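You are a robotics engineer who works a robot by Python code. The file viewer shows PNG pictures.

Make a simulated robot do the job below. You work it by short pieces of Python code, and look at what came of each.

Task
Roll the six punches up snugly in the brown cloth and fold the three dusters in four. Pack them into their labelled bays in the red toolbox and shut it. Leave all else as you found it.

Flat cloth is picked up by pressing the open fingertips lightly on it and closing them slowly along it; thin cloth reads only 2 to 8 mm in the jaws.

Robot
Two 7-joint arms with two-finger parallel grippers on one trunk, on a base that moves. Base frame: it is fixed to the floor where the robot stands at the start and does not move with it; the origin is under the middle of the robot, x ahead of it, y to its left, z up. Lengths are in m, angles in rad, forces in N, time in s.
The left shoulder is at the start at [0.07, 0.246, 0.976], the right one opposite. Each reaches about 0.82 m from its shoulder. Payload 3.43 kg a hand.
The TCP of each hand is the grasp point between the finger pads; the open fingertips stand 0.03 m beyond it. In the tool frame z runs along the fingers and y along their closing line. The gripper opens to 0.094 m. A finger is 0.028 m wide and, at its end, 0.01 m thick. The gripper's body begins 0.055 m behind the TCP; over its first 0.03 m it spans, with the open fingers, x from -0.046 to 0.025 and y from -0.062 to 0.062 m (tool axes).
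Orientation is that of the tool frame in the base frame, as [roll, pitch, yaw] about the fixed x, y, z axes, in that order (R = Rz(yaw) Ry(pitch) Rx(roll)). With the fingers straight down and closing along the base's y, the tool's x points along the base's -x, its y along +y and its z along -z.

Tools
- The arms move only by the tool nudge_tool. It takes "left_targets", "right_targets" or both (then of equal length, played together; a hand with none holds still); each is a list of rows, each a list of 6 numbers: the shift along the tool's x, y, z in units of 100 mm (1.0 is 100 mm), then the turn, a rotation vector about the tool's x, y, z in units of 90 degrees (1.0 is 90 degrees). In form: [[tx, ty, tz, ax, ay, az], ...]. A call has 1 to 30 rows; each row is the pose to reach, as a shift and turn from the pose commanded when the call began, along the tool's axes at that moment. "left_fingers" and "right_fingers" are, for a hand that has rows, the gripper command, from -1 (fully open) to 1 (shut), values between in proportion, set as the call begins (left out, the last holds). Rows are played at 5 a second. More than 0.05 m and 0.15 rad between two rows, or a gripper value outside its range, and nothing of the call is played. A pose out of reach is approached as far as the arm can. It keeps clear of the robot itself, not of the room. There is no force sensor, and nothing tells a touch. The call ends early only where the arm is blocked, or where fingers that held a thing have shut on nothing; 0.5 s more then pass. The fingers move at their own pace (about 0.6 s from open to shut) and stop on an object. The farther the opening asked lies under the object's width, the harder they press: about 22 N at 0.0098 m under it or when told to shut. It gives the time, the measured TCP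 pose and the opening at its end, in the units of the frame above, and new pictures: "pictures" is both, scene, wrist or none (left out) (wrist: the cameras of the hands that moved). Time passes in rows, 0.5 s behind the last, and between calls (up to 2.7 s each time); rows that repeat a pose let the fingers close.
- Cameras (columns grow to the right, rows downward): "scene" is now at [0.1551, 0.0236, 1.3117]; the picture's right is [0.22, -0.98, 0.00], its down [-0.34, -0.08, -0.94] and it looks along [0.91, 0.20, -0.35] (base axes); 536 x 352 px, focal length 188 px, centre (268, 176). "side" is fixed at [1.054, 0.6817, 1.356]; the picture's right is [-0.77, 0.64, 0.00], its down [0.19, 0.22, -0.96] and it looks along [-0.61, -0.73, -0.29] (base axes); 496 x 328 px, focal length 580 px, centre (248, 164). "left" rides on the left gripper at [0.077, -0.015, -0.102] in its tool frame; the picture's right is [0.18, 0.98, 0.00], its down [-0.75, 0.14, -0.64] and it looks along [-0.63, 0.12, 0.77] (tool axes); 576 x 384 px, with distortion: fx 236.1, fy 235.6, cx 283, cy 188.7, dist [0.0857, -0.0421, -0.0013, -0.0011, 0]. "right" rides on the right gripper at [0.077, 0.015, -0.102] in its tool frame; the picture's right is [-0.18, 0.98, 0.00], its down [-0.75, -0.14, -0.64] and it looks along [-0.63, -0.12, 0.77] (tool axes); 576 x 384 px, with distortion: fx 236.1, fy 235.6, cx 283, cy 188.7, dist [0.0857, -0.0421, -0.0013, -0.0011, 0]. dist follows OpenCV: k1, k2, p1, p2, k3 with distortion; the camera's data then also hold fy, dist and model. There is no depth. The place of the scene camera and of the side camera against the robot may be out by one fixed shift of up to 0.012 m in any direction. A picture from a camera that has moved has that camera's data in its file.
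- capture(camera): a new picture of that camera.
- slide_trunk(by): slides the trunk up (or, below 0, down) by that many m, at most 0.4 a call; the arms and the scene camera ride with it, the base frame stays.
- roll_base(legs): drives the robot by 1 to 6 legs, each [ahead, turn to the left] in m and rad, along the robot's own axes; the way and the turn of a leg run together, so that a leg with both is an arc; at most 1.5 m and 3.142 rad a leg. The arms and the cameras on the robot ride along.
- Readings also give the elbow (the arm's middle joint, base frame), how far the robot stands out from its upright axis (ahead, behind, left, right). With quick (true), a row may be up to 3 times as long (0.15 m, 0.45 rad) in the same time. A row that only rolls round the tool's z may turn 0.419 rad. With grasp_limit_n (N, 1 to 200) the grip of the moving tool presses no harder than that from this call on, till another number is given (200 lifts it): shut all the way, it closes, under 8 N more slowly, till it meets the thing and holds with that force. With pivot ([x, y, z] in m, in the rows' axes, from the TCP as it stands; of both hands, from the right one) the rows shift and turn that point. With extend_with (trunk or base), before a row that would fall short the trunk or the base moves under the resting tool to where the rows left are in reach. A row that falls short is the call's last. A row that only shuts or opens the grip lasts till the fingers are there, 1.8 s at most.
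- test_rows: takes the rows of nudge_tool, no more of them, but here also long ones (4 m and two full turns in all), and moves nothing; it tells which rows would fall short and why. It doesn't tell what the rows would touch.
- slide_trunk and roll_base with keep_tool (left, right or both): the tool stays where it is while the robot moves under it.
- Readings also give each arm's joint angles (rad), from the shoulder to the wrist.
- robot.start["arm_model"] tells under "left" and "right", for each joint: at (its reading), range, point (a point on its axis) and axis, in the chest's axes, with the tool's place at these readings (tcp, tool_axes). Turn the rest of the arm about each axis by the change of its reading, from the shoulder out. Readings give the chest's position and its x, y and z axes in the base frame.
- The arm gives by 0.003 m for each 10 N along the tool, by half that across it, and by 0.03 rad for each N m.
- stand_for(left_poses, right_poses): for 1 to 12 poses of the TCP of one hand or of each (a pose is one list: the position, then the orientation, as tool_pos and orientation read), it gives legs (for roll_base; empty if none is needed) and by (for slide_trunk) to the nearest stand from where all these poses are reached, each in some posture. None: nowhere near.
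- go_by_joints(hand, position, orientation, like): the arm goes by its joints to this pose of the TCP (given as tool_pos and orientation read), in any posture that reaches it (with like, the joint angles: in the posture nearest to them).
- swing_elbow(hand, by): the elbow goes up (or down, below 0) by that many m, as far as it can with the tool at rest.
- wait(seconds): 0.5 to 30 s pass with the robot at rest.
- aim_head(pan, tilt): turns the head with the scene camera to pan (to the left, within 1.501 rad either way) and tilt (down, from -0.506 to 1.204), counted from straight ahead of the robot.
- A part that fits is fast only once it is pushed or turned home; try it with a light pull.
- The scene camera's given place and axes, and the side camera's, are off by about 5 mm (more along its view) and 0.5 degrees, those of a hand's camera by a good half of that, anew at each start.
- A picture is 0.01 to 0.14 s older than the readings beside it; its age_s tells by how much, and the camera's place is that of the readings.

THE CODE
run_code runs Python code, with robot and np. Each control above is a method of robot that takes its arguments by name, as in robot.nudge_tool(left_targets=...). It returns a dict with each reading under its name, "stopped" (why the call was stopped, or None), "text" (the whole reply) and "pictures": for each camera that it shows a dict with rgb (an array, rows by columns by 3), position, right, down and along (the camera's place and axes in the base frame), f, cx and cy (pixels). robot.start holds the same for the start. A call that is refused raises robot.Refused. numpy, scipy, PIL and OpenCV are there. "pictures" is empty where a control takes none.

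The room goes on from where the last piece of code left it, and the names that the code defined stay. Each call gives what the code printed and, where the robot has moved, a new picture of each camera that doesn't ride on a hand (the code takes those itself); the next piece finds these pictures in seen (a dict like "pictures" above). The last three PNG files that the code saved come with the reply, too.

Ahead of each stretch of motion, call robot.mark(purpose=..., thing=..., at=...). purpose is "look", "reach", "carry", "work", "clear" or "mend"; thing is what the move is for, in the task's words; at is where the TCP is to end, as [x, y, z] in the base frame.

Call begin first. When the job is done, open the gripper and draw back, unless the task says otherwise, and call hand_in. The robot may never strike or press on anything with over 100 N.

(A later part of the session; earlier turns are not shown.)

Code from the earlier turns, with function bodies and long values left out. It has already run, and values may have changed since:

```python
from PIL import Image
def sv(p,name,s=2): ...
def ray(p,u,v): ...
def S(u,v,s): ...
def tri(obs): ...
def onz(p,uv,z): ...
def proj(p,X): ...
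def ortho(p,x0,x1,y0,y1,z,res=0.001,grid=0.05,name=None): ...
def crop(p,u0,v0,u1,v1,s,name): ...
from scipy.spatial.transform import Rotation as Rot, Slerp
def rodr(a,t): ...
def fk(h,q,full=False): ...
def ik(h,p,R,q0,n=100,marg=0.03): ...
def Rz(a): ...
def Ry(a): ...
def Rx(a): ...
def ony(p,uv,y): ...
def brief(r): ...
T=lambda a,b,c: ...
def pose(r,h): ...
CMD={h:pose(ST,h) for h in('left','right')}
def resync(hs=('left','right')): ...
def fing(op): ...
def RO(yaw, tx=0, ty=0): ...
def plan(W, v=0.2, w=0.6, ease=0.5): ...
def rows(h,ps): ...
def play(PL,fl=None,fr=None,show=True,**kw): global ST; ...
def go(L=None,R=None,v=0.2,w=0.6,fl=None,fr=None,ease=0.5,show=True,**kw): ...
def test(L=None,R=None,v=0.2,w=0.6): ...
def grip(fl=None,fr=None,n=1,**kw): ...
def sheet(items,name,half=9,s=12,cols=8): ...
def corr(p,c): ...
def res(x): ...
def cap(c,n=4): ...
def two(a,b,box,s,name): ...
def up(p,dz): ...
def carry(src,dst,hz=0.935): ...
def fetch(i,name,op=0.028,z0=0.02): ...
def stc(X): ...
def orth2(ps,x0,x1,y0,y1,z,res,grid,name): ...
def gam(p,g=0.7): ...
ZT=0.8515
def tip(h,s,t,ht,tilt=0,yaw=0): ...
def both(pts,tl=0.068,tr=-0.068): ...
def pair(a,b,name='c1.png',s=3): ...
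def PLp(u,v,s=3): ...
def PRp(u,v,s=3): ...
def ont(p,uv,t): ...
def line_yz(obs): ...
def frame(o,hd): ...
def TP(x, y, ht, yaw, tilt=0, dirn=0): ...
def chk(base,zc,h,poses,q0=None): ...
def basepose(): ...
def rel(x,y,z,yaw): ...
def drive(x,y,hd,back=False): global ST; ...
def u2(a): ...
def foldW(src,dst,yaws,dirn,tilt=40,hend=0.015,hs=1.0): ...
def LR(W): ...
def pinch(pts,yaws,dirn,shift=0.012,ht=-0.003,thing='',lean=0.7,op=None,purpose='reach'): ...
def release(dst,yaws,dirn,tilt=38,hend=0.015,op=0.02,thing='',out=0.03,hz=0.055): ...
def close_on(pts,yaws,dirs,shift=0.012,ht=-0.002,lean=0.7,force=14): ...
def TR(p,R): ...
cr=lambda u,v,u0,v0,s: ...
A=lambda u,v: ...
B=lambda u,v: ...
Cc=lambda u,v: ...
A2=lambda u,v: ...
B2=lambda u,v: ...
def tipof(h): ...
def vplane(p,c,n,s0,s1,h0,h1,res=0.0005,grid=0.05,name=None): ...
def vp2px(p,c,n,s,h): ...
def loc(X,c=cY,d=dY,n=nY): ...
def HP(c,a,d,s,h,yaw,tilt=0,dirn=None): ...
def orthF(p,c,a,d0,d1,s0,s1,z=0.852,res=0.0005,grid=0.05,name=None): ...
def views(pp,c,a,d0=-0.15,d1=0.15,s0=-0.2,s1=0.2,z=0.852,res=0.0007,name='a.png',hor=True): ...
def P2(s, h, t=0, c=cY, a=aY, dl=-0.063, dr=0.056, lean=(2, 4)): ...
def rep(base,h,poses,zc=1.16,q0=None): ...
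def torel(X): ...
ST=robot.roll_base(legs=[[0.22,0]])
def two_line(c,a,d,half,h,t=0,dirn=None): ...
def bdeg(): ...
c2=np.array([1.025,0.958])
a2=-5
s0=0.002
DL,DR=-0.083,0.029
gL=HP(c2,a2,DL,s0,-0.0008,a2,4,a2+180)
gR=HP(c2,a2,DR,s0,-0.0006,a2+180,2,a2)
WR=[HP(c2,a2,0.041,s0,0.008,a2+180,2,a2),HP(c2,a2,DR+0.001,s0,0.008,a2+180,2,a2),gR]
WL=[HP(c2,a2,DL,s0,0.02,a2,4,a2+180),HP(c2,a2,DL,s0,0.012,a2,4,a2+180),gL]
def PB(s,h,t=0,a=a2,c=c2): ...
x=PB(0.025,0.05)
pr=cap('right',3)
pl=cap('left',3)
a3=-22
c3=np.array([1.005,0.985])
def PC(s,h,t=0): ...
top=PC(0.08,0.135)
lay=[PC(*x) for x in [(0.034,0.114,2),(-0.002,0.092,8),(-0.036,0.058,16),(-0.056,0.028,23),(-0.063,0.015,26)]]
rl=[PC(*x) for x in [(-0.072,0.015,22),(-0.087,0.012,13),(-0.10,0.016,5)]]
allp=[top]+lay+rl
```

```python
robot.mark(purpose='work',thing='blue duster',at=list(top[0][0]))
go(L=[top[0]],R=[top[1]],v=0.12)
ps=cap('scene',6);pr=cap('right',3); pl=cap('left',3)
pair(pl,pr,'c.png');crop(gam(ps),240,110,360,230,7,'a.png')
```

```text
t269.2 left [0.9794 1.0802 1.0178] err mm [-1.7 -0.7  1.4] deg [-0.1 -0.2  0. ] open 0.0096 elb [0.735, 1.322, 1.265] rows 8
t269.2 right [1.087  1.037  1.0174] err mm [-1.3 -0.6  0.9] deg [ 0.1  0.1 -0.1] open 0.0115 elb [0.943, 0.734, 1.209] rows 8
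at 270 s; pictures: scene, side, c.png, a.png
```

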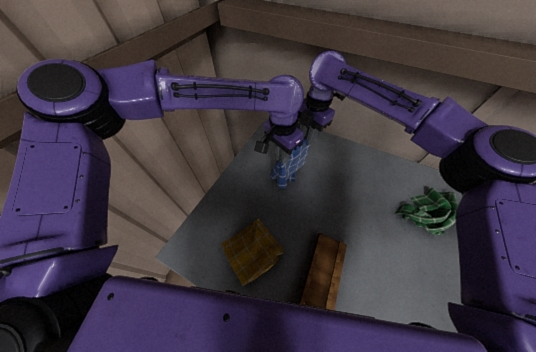

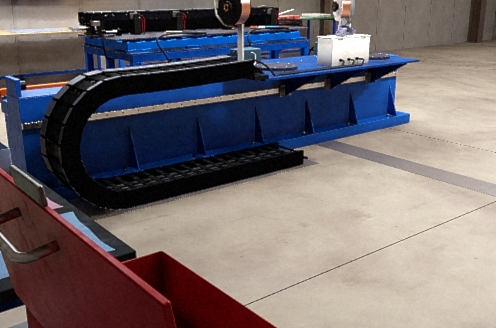

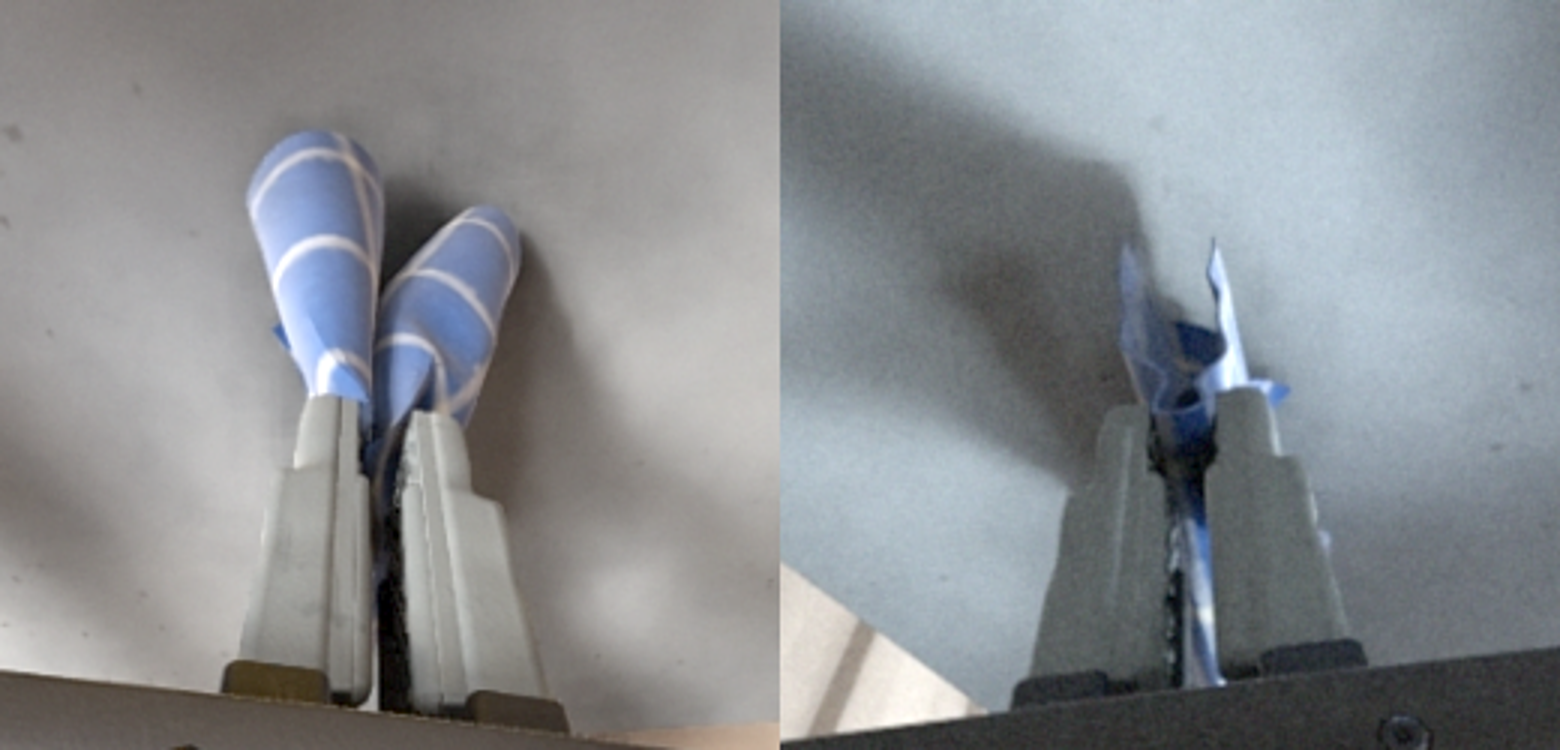

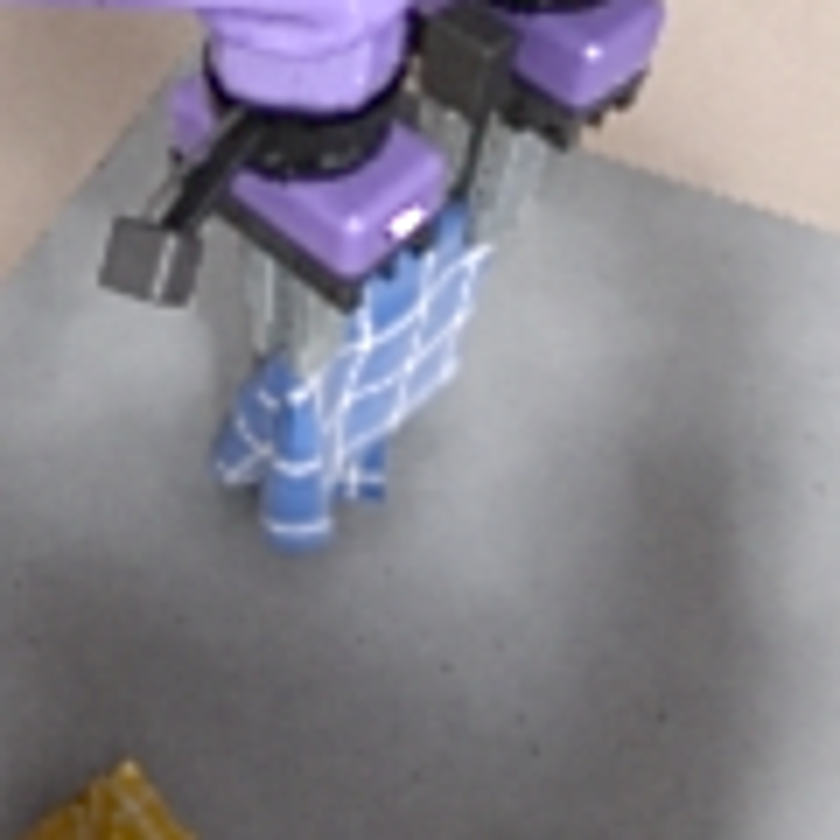

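```python
q=ST['right_joint angles'];print(q,ST['left_joint angles']);print(ST['text'].split('\n')[11:14])
def TY(x,y,h,yaw,t=0,dn=0):return TP(x,y,h,yaw,t,dn)
for ye in (270,-90):
    ys=np.linspace(158,ye,5)[1:]
    R_=[TP(1.085-0.085*f,1.03-0.12*f,0.135+0.195*min(1,f*1.4),y) for f,y in zip((0.25,0.5,0.75,1),ys)]
    R2=[TP(1.04,0.92,0.30,ye,25,-90),TP(1.07,0.94,0.28,ye,50,-90),TP(0.88,0.94,0.11,ye,50,-90),TP(1.03,0.94,0.02,ye,50,-90)]
    print(ye);rep(bdeg(),'right',R_+R2)
L_=[TP(0.95,1.10,0.17,-45,10,110),TP(0.98,1.06,0.2,-80,50,95),TP(1.0,1.02,0.21,-90,80,90),TP(1.0,0.92,0.21,-90,80,90),TP(1.04,0.99,0.25,-90,40,90),TP(1.07,1.035,0.28,-90),TP(0.88,1.035,0.11,-90),TP(1.03,1.035,0.012,-90,25,0)]
rep(bdeg(),'left',L_)
```

```text
[1.747, 0.284, 1.426, 1.175, -0.724, -1.878, -0.974] [1.983, 0.365, 1.227, 1.655, -0.778, -1.546, 0.958]
["left joints allow a turn about the tool's z of: [4.712, -2.967]", "right joints allow a turn about the tool's z of: [4.712, -2.618]", 'trunk travel left (down, up): [-0.742, 0.098]']
270
right worst 0.0986 ['0.000/0.52', '0.000/0.50', '0.000/0.50', '0.000/0.47', '0.000/0.44', '0.032/0.43', '0.048/0.28', '0.099/0.35'] elb y max 0.69 min 0.50
-90
right worst 0.0308 ['0.000/0.52', '0.000/0.50', '0.000/0.50', '0.001/0.47', '0.000/0.44', '0.000/0.43', '0.031/0.28', '0.000/0.41'] elb y max 0.70 min 0.51
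left worst 0.0083 ['0.000/0.43', '0.000/0.46', '0.000/0.50', '0.000/0.49', '0.000/0.54', '0.000/0.61', '0.000/0.39', '0.008/0.62'] elb y max 1.40 min 1.13
at 270 s; pictures: none, as the robot has not moved
```

```python
def chain(e,c):
    a=e-90;ye=e-180
    ys=np.linspace(158,ye,5)[1:];M=c+0.0*u2(a)-0.02*u2(e)
    p0=np.array([1.085,1.03])
    R_=[TP(*(p0+(M-p0)*f),0.135+0.195*min(1,f*1.4),y) for f,y in zip((0.25,0.5,0.75,1),ys)]
    def Rp(d,h,t,lean=0):
        p=c+d*u2(a)-0.055*u2(e);R=TP(0,0,0,ye,t,e+180)[1];R=Rot.from_rotvec(np.r_[u2(e),0]*np.radians(lean)).as_matrix()@R
        return TR([p[0],p[1],ZT+h],R)
    R2=[Rp(0.04,0.31,25),Rp(0.09,0.28,50),Rp(-0.125,0.11,50),Rp(0.03,0.02,50,25)]
    L_=[TP(0.95,1.10,0.17,-30,10,e),TP(*(M+0.13*u2(e)),0.2,ye,50,e),TP(*(M+0.1*u2(e)),0.21,ye,80,e),TP(*M,0.21,ye,80,e),
        HP(c,a,0.04,0.02,0.25,ye,40,e),HP(c,a,0.09,0.04,0.28,ye),HP(c,a,-0.125,0.04,0.11,ye),HP(c,a,0.03,0.04,0.012,ye,25,a)]
    return R_,R2,L_
for e in (120,135,150):
    R_,R2,L_=chain(e,np.array([1.0,0.98]));print(e)
    rep(bdeg(),'right',R_+R2);rep(bdeg(),'left',L_)
R_,R2,L_=chain(135,np.array([1.0,0.98]))
print(R2[-1][1][:,2]);test(R=R_+R2,L=L_[:3]+[L_[2]]+L_[4:])
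```

```text
120
right worst 0.0001 ['0.000/0.53', '0.000/0.52', '0.000/0.52', '0.000/0.50', '0.000/0.52', '0.000/0.56', '0.000/0.35', '0.000/0.57'] elb y max 0.72 min 0.50
left worst 0.0001 ['0.000/0.43', '0.000/0.36', '0.000/0.35', '0.000/0.40', '0.000/0.46', '0.000/0.59', '0.000/0.42', '0.000/0.59'] elb y max 1.44 min 1.21
135
right worst 0.0002 ['0.000/0.53', '0.000/0.52', '0.000/0.53', '0.000/0.51', '0.000/0.55', '0.000/0.60', '0.000/0.42', '0.000/0.61'] elb y max 0.75 min 0.53
left worst 0.0002 ['0.000/0.42', '0.000/0.29', '0.000/0.29', '0.000/0.36', '0.000/0.42', '0.000/0.57', '0.000/0.45', '0.000/0.56'] elb y max 1.45 min 1.21
150
right worst 0.0529 ['0.000/0.53', '0.000/0.53', '0.000/0.53', '0.000/0.51', '0.000/0.58', '0.053/0.63', '0.000/0.48', '0.028/0.63'] elb y max 0.81 min 0.63
left worst 0.0307 ['0.000/0.42', '0.018/0.28', '0.031/0.28', '0.000/0.34', '0.000/0.39', '0.000/0.54', '0.000/0.48', '0.000/0.53'] elb y max 1.42 min 1.21
[-0.73376345  0.34958699 -0.58256342]
95 rows: right hand would fall short: row 9, 10, 21, 25, 26, 27, 28, 29, 30 (row 9: joint 6, 7 at its end (1 is at the shoulder); short by 0.003 m and 0.367 rad; another posture of the arm reaches the last pose; with extend_with the robot looks for a place from which the rows are in reach)
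at 271 s; pictures: scene, side
```

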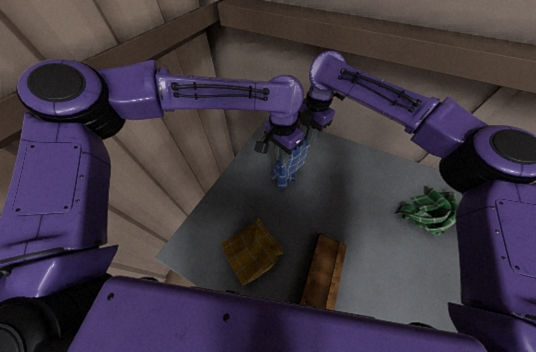

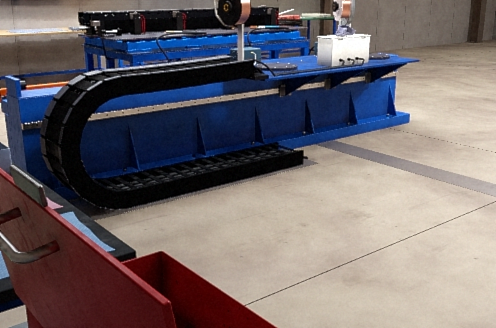

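```python
def chainR(e,yr,c,tl=40):
    a=e-90;ys=np.linspace(158,yr,3)[1:];M=c+0.02*u2(a)-0.05*u2(e);p0=np.array([1.085,1.03])
    R_=[TP(*(p0+(M-p0)*f),0.135+0.195*min(1,f*1.4),y) for f,y in zip((0.5,1),ys)]
    def Rp(d,h,t,lean=0):
        p=c+d*u2(a)-0.055*u2(e);R=TP(0,0,0,yr,t,e+180)[1];R=Rot.from_rotvec(np.r_[u2(e),0]*np.radians(lean)).as_matrix()@R
        return TR([p[0],p[1],ZT+h],R)
    return R_+[Rp(0.05,0.31,tl/2),Rp(0.09,0.28,tl),Rp(-0.115,0.11,tl),Rp(0.03,0.02,tl,25)]
for e,yr,tl in((90,250,40),(90,240,40),(90,265,40),(100,260,30),(80,250,45)):
    print(e,yr,tl);test(R=chainR(e,yr,np.array([1.0,0.99]),tl))
```

```text
90 250 40
34 rows: right hand would fall short: row 25 (row 25: joint 4 at its end (1 is at the shoulder); short by 0.015 m and 0.0 rad; another posture of the arm reaches the last pose; with extend_with the robot looks for a place from which the rows are in reach)
90 240 40
33 rows: right hand would fall short: row 25 (row 25: joint 4 at its end (1 is at the shoulder); short by 0.016 m and 0.0 rad; another posture of the arm reaches the last pose; with extend_with the robot looks for a place from which the rows are in reach)
90 265 40
36 rows: right hand would fall short: row 25, 28, 29, 30 (row 25: joint 4 at its end (1 is at the shoulder); short by 0.014 m and 0.0 rad; another posture of the arm reaches the last pose; with extend_with the robot looks for a place from which the rows are in reach)
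100 260 30
34 rows: every row is in reach
80 250 45
35 rows: right hand would fall short: row 24, 25, 26 (row 24: joint 4 at its end (1 is at the shoulder); short by 0.031 m and 0.0 rad; another posture of the arm reaches the last pose; with extend_with the robot looks for a place from which the rows are in reach)
at 271 s; pictures: scene, side
```

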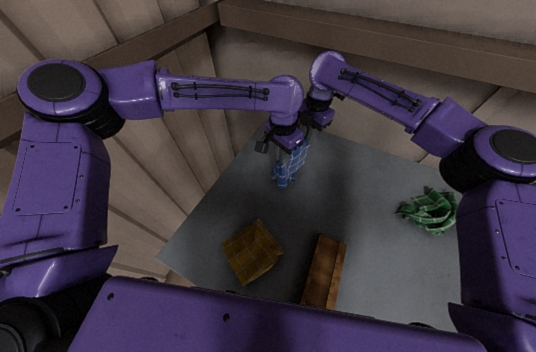

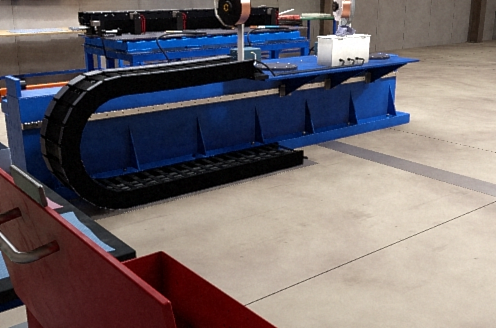

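```python
Mh=np.array([1.02,0.92])
WR=[TP(1.082,1.02,0.17,165),TP(1.055,0.965,0.27,210),TP(*Mh,0.34,260)]
WL=[TP(0.968,1.10,0.165,-28,8,130),TP(0.99,1.10,0.19,-60,40,100),TP(1.02,1.06,0.225,-90,78,90)]
test(L=WL,R=WR);rep(bdeg(),'left',WL)
```

```text
18 rows: every row is in reach
left worst 0.0000 ['0.000/0.45', '0.000/0.46', '0.000/0.52'] elb y max 1.41 min 1.36
at 271 s; pictures: scene, side
```

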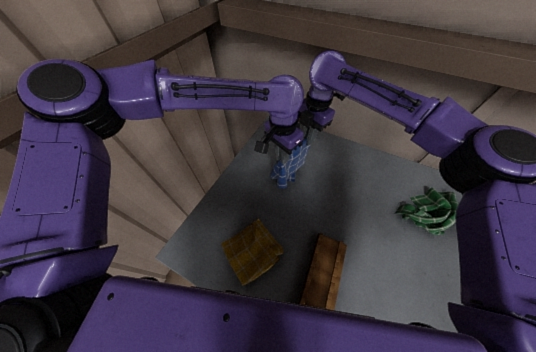

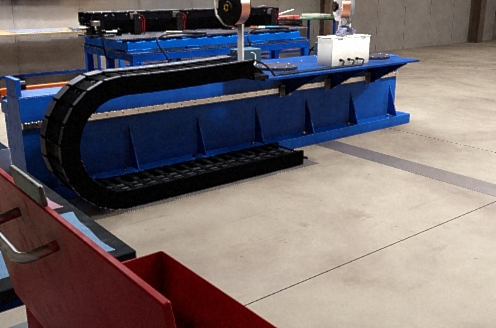

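```python
Mh=np.array([1.02,0.89])
WR=[TP(1.082,1.005,0.17,165),TP(1.055,0.935,0.27,210),TP(*Mh,0.34,260)]
WL=[TP(0.968,1.08,0.165,-28,6,130),TP(0.99,1.065,0.19,-60,38,100),TP(1.02,1.02,0.225,-90,78,90)]
test(L=WL,R=WR);rep(bdeg(),'left',WL)
robot.mark(purpose='mend',thing='blue duster',at=list(WR[-1][0]))
play({'right':[CMD['right']]},fr=0,grasp_limit_n=20)
go(L=WL,R=WR,fl=0.05,w=0.7)
ps=cap('scene',6);pr=cap('right',3); pl=cap('left',3)
Image.fromarray(np.hstack([gam(pl)['rgb'],gam(pr)['rgb']])).save('c.png');crop(gam(ps),270,70,400,230,6,'a.png')
```

```text
18 rows: every row is in reach
left worst 0.0000 ['0.000/0.45', '0.000/0.46', '0.000/0.52'] elb y max 1.39 min 1.34
t271.3 right [1.0871 1.0372 1.0181] err mm [-1.2 -0.4  1.6] deg [ 0.1  0.1 -0.1] open 0.0106 elb [0.943, 0.734, 1.209] rows 1
t275.1 left [1.0183 1.0486 1.0834] err mm [-1.7 -0.7  0.7] deg [ 0.1 -0.2 -0. ] open 0.0496 elb [0.71, 1.362, 1.078] rows 16
t275.1 right [1.0178 0.8887 1.2225] err mm [-2.2 -1.3  1. ] deg [ 0.2 -0.1  0.1] open 0.0096 elb [0.904, 0.601, 1.282] rows 16
at 276 s; pictures: scene, side, c.png, a.png
```

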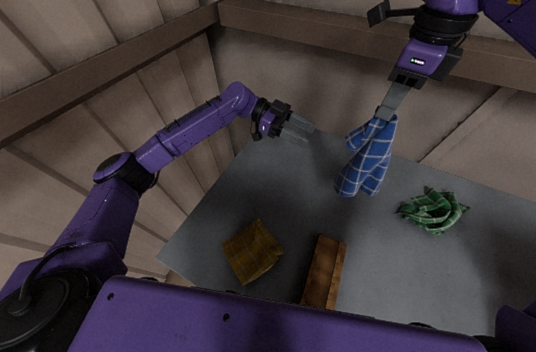

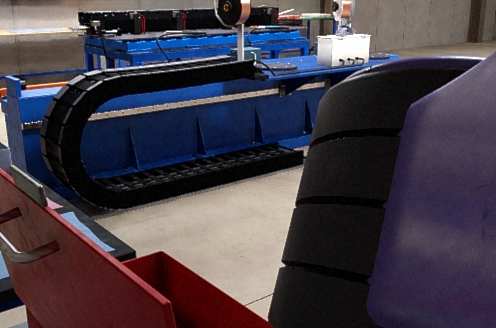

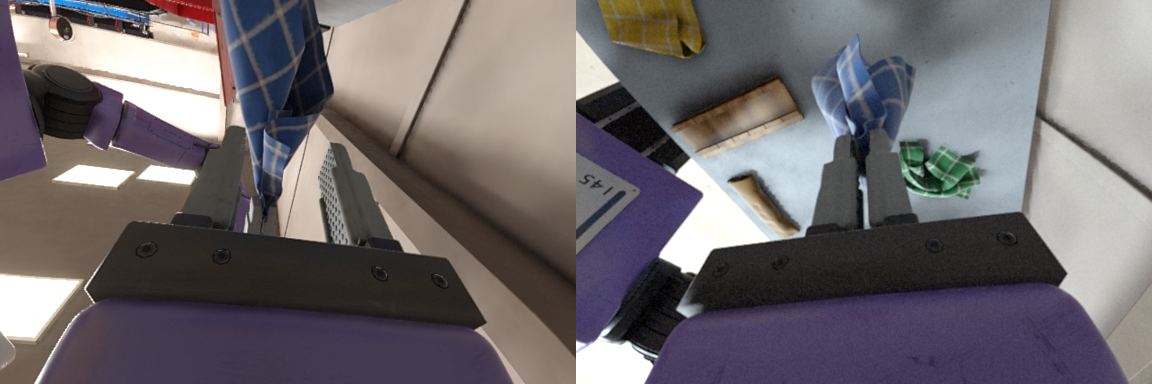

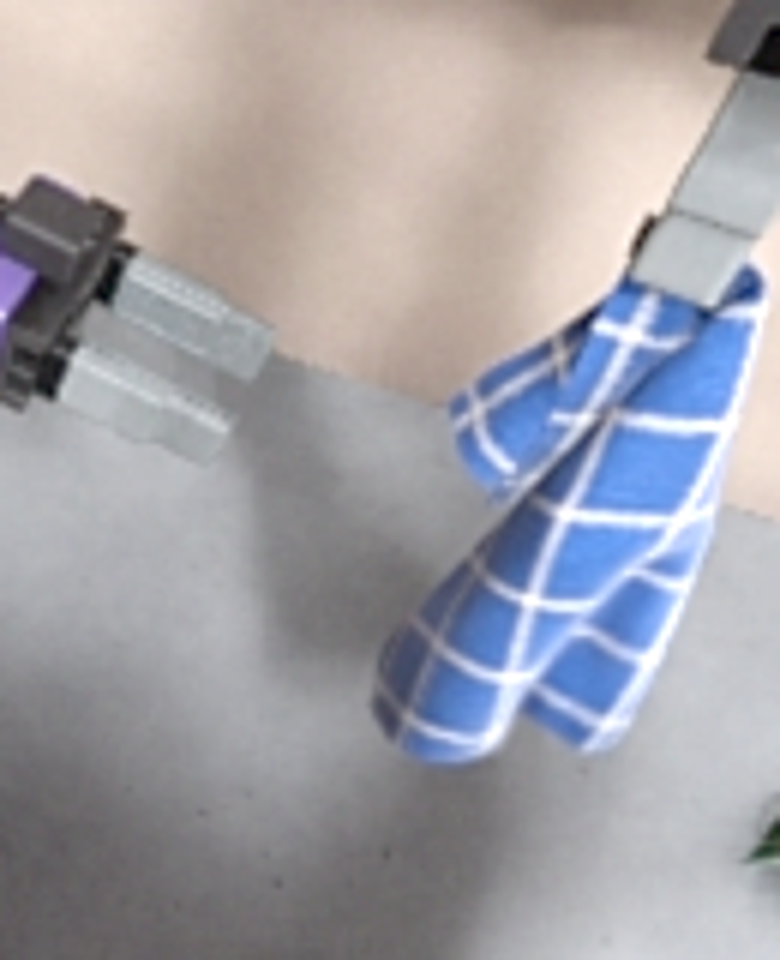

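```python
pr=cap('right',8); pl=cap('left',8)
a=Image.fromarray(gam(pl)['rgb'][0:240,190:370][::-1,::-1]).resize((900,1200),Image.BICUBIC);a.save('c.png')
crop(gam(pr),210,15,370,175,7,'b.png')
```

```text
at 278 s; pictures: c.png, b.png
```

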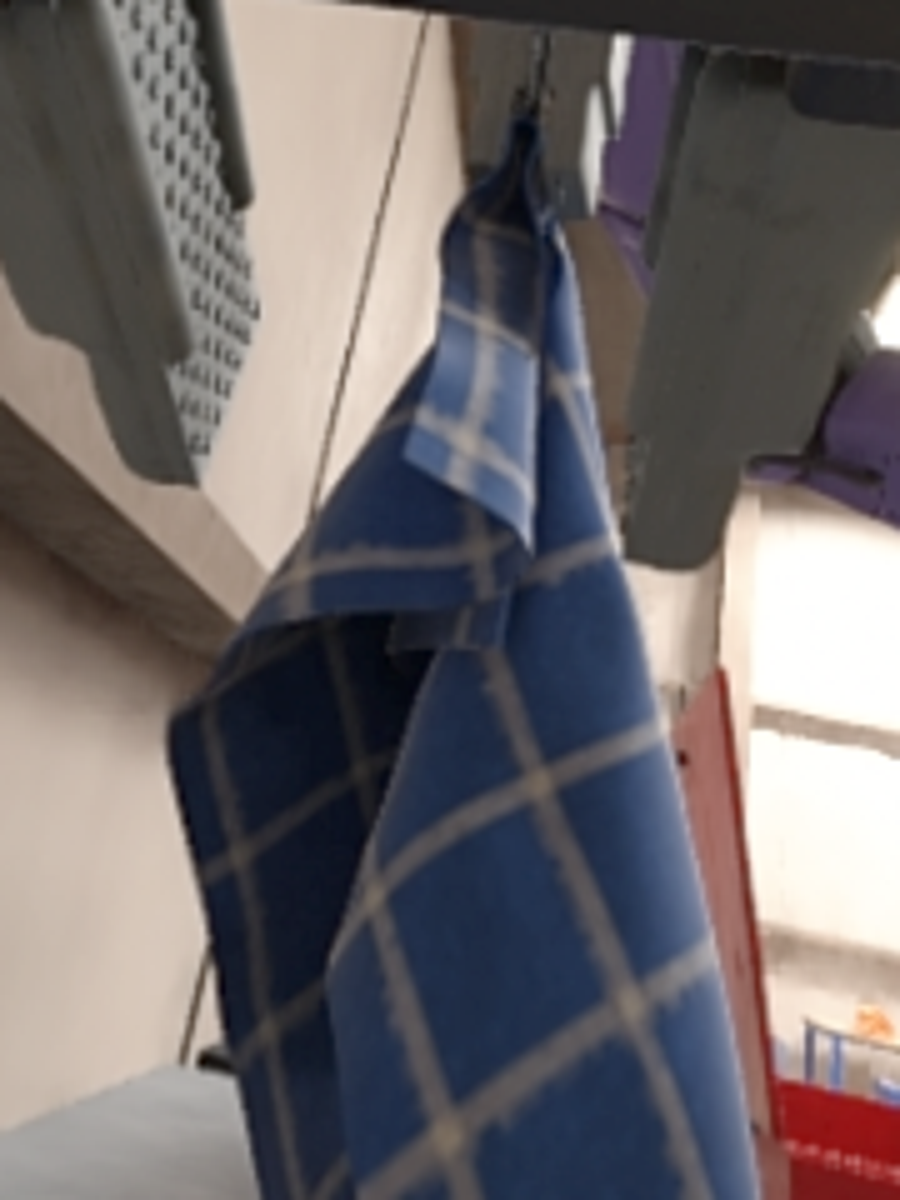

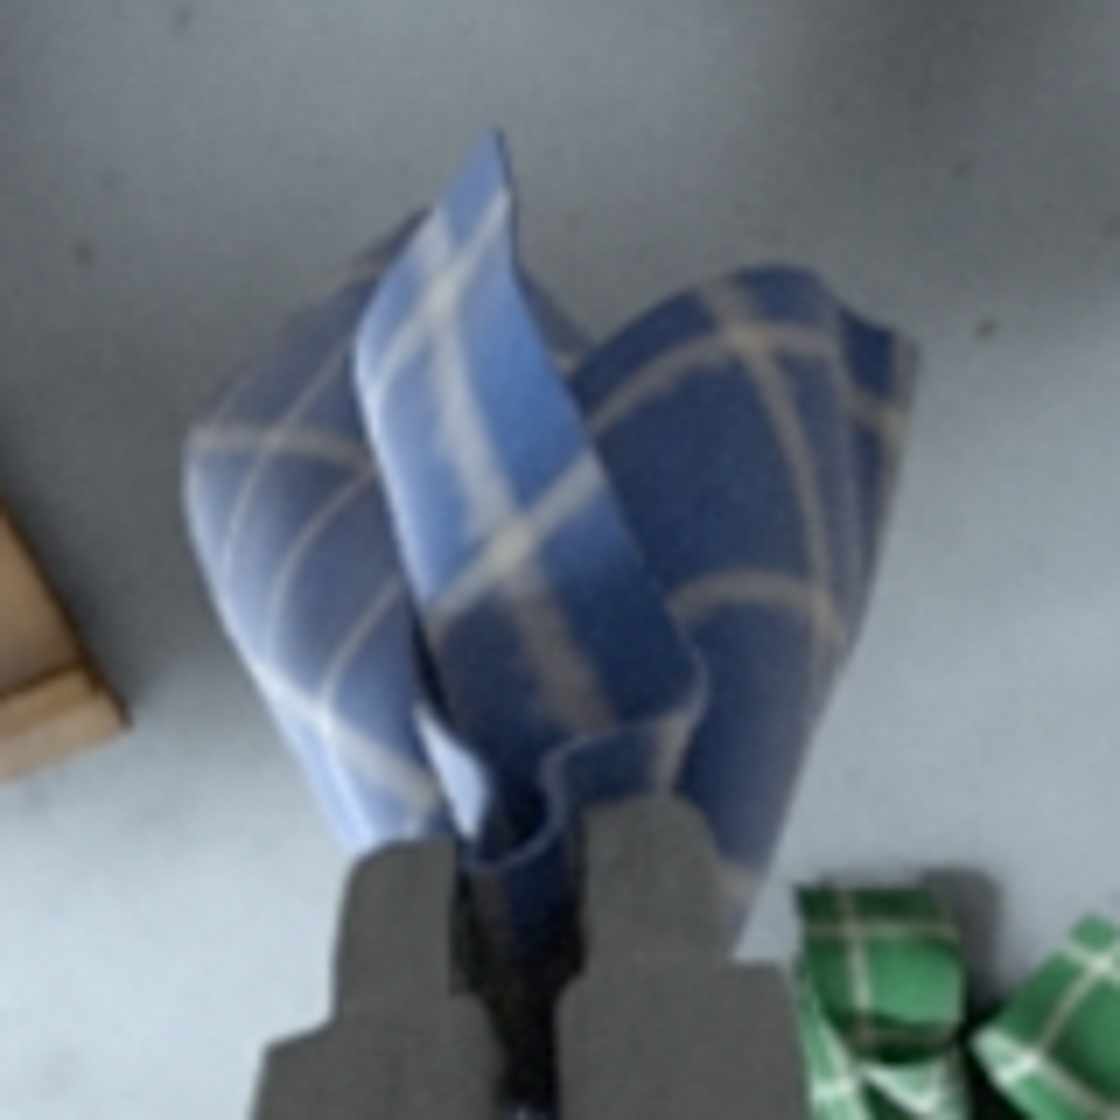

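```python
def fl(X,Y):return (369.9-X/5-0.4,239.9-Y/5-0.4)
def rc(X,Y):return (210+X/7-0.43,15+Y/7-0.43)
def sc(X,Y):return (270+X/6-0.42,70+Y/6-0.42)
def sh(nm,obs):
    X,e=tri(obs);print(nm,X[:2],'h %.4f'%(X[2]-ZT),e);return X
A=sh('A',[(pl,fl(405,458)),(pr,rc(497,130)),(ps,sc(450,408))])
sh('A hem stripe1',[(pl,fl(415,410)),(pr,rc(510,190))])
sh('A hem stripe2',[(pl,fl(440,305)),(pr,rc(597,458))])
sh('A hem bend',[(pl,fl(445,235)),(pr,rc(703,690))])
sh('A cross1',[(pl,fl(468,445)),(pr,rc(437,290))])
sh('A cross2',[(pl,fl(490,325)),(pr,rc(515,545))])
sh('A side turn',[(pl,fl(528,545)),(pr,rc(358,350))])
sh('B?',[(pl,fl(390,650)),(ps,sc(490,497))])
sh('A cone bottom',[(pl,fl(295,612)),(pr,rc(705,282))])
```

```text
A [1.03   0.9362] h 0.2470 [0.0023, 0.002, 0.0033]
A hem stripe1 [1.0312 0.9336] h 0.2606 [0.0005, 0.0005]
A hem stripe2 [1.033  0.9142] h 0.2941 [0.001, 0.001]
A hem bend [1.0372 0.8989] h 0.3210 [0.0012, 0.0012]
A cross1 [1.0197 0.9271] h 0.2571 [0.0006, 0.0006]
A cross2 [1.0215 0.9089] h 0.2931 [0.0016, 0.0016]
A side turn [1.0053 0.9216] h 0.2399 [0.0013, 0.0013]
B? [1.0258 0.9045] h 0.2141 [0.0053, 0.0053]
A cone bottom [1.0502 0.9094] h 0.2213 [0.0001, 0.0001]
at 278 s; pictures: none, as the robot has not moved
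```

```python
def rot2(v,deg):
    c,s=np.cos(np.radians(deg)),np.sin(np.radians(deg));return np.array([c*v[0]-s*v[1],s*v[0]+c*v[1]])
M2=np.array([0.998,0.885]);hemP=M2+np.array([-0.002,-0.001])+rot2(np.array([1.032,0.926])-np.array([1.0178,0.8887]),32)
print(hemP)
eA=66
def LC(p,h,back,side=0,e=eA,t=72):
    R=TP(0,0,0,e-180,t,e)[1];return TR(np.r_[p+side*u2(e+90),ZT+h]-back*R[:,2],R)
WR=[TP(*M2,0.34,292)];WL=[LC(hemP,0.273,0.035)]
test(L=WL+[LC(hemP,0.273,-0.018)],R=WR+WR)
robot.mark(purpose='mend',thing='blue duster',at=list(WL[-1][0]))
go(L=WL,R=WR,fl=0.026,v=0.12,w=0.45)
ps=cap('scene',6);pr=cap('right',6); pl=cap('left',6)
def flipL(p,name='c.png'):Image.fromarray(gam(p)['rgb'][0:240,190:370][::-1,::-1]).resize((900,1200),Image.BICUBIC).save(name)
flipL(pl);crop(gam(pr),210,15,370,175,7,'b.png');crop(gam(ps),270,70,400,230,6,'a.png')
```

```text
[0.98827629 0.92315705]
9 rows: every row is in reach
t280.2 left [1.0114 0.9797 1.1455] err mm [-2.   0.1  0.9] deg [-0.1  0.2  0.2] open 0.0262 elb [0.78, 1.273, 1.141] rows 9
t280.2 right [0.9966 0.8848 1.2223] err mm [-1.4 -0.2  0.8] deg [0.1 0.3 0. ] open 0.0026 elb [0.908, 0.595, 1.267] rows 9
at 281 s; pictures: scene, side, c.png, b.png, a.png
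```

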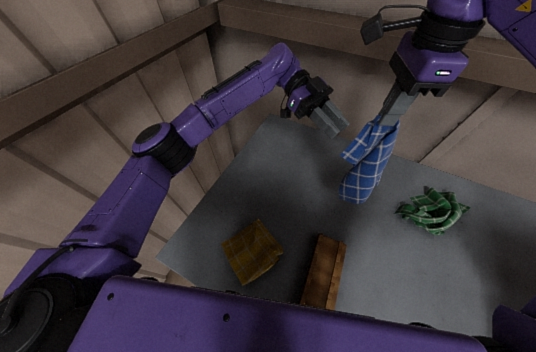

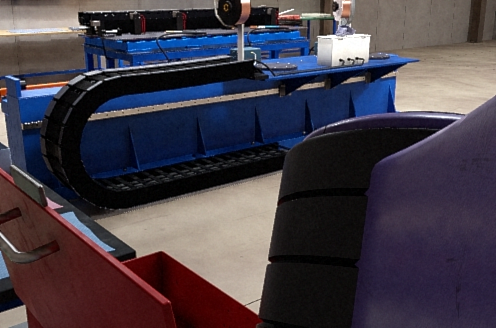

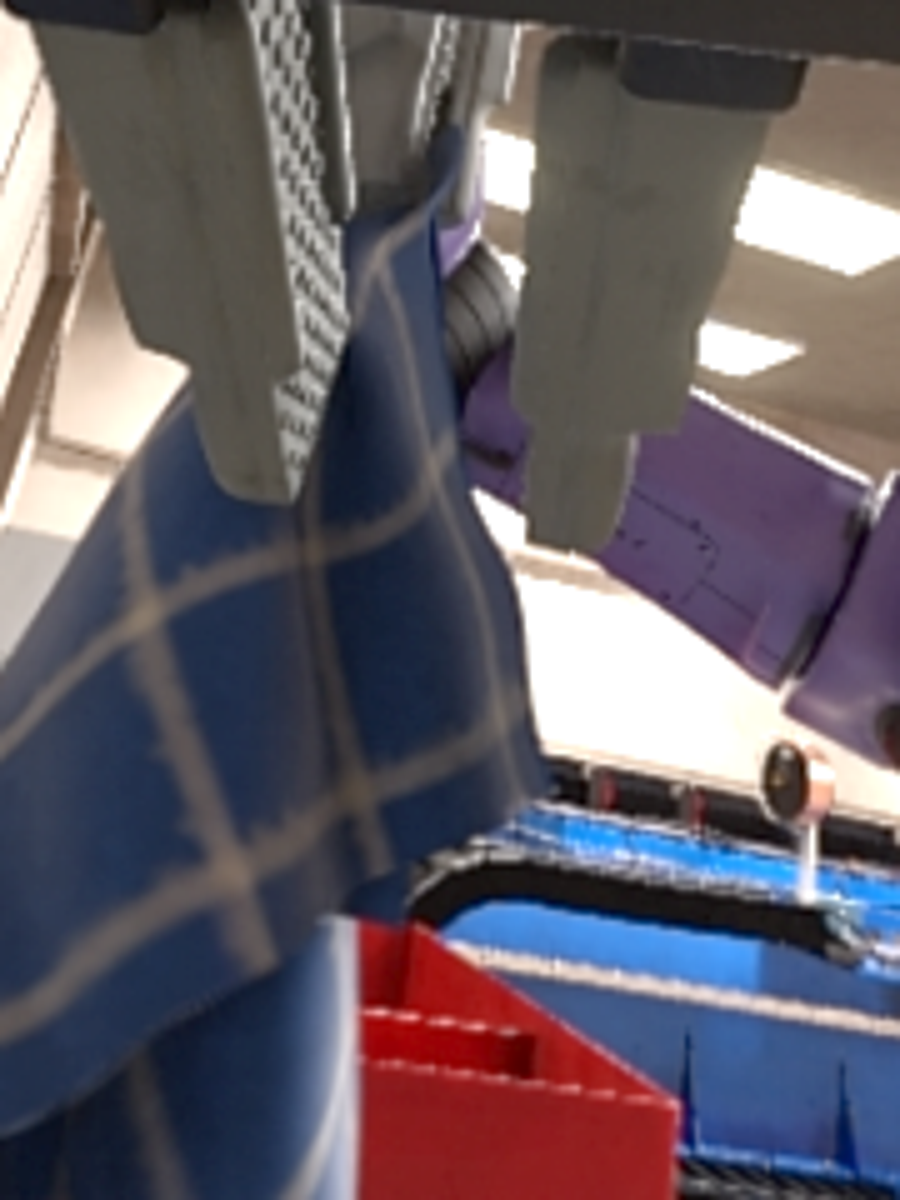

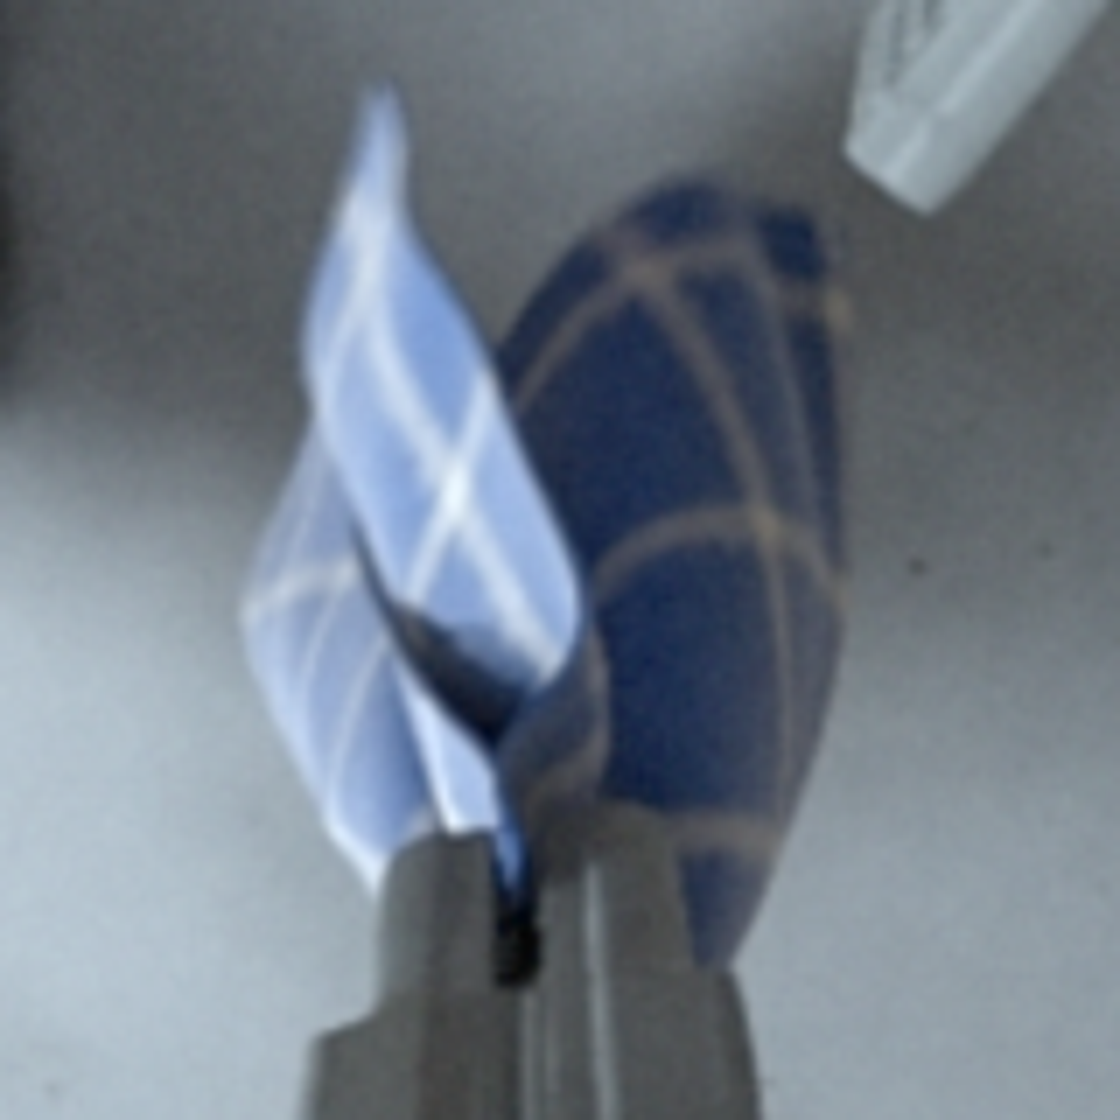

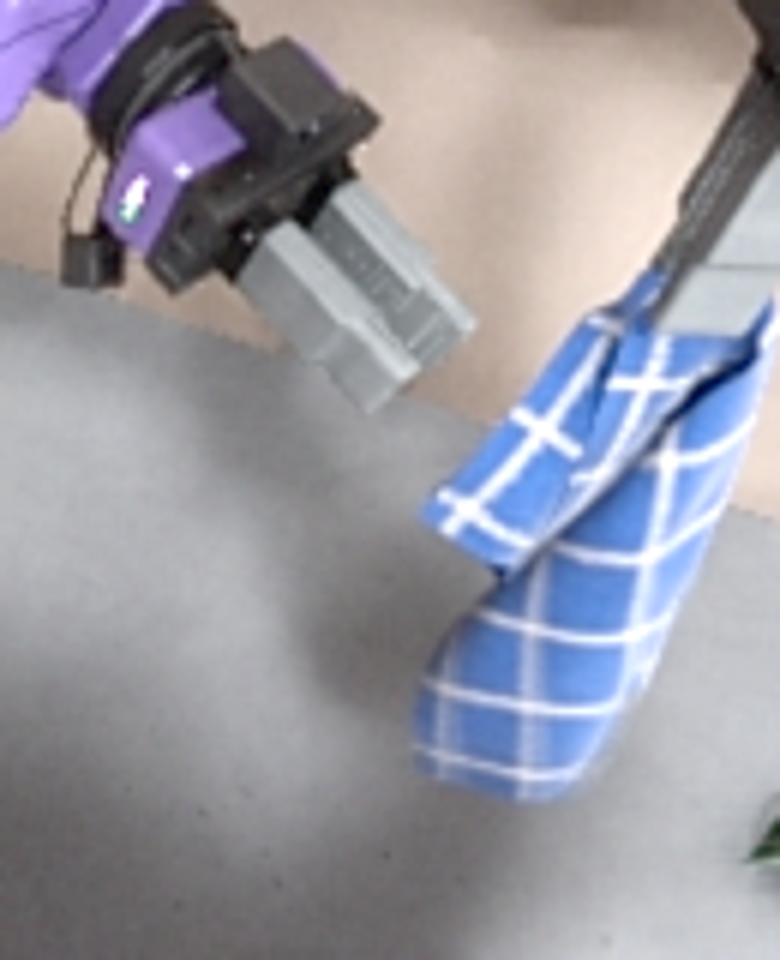

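```python
A=sh('A',[(pl,fl(545,790)),(pr,rc(380,85)),(ps,sc(422,515))])
c1_=sh('cross1',[(pl,fl(500,725)),(pr,rc(365,270)),(ps,sc(463,517))])
c2_=sh('cross2',[(pl,fl(432,485)),(pr,rc(457,485)),(ps,sc(540,433))])
h2=sh('hem2',[(pl,fl(455,440)),(pr,rc(485,378)),(ps,sc(513,412))])
h1=sh('hem1',[(pl,fl(525,700)),(pr,rc(405,190)),(ps,sc(440,492))])
sh('cone cross',[(pl,fl(232,868)),(pr,rc(645,275))])
sh('cone cross2',[(pl,fl(145,615)),(pr,rc(765,520))])
print(tipof('left'),CMD['left'][1][:,2])
```

```text
A [0.9671 0.9325] h 0.2462 [0.0015, 0.0023, 0.0025]
cross1 [0.9679 0.9172] h 0.2527 [0.0021, 0.0017, 0.0028]
cross2 [0.9822 0.9065] h 0.2881 [0.0012, 0.0014, 0.0018]
hem2 [0.9832 0.9182] h 0.2933 [0.0016, 0.0014, 0.0022]
hem1 [0.9708 0.9278] h 0.2572 [0.0016, 0.0023, 0.0019]
cone cross [1.0042 0.9198] h 0.2312 [0.0006, 0.0006]
cone cross2 [1.022  0.9028] h 0.2604 [0.0005, 0.0005]
[1.00181533 0.95356622 1.13531559] [-0.38682953 -0.86883336 -0.30901699]
at 281 s; pictures: none, as the robot has not moved
```

```python
def frame(xt,zt):
    z=np.array(zt,float);z/=np.linalg.norm(z);x=np.array(xt,float);x-=z*(x@z);x/=np.linalg.norm(x);return np.stack([x,np.cross(z,x),z],1)
Rg=frame(-np.array([0.012,-0.0145,0.047]),[-0.27,-0.9,-0.32])
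hp=np.array([0.9755,0.924,ZT+0.270])
WL=[TR(hp-0.018*Rg[:,2],Rg),TR(hp+0.019*Rg[:,2],Rg)]
test(L=WL)
robot.mark(purpose='mend',thing='blue duster',at=list(WL[-1][0]))
go(L=WL,v=[0.08,0.06])
pr=cap('right',3);crop(gam(pr),210,15,370,175,6,'a.png')
grip(fl=0,grasp_limit_n=14)
pr=cap('right',3); pl=cap('left',3)
flipL(pl);crop(gam(pr),210,15,370,175,6,'b.png')
```

```text
7 rows: every row is in reach
t286.3 left [0.9769 0.9333 1.1254] err mm [-1.6 -0.7  0.4] deg [-0.1 -0.1 -0.2] open 0.0262 elb [0.765, 1.305, 1.131] rows 9
t288.1 left [0.9776 0.9332 1.1257] err mm [-0.9 -0.8  0.7] deg [-0.1 -0.  -0.2] open 0.0022 elb [0.765, 1.305, 1.131] rows 1
at 289 s; pictures: scene, side, a.png, c.png, b.png
```

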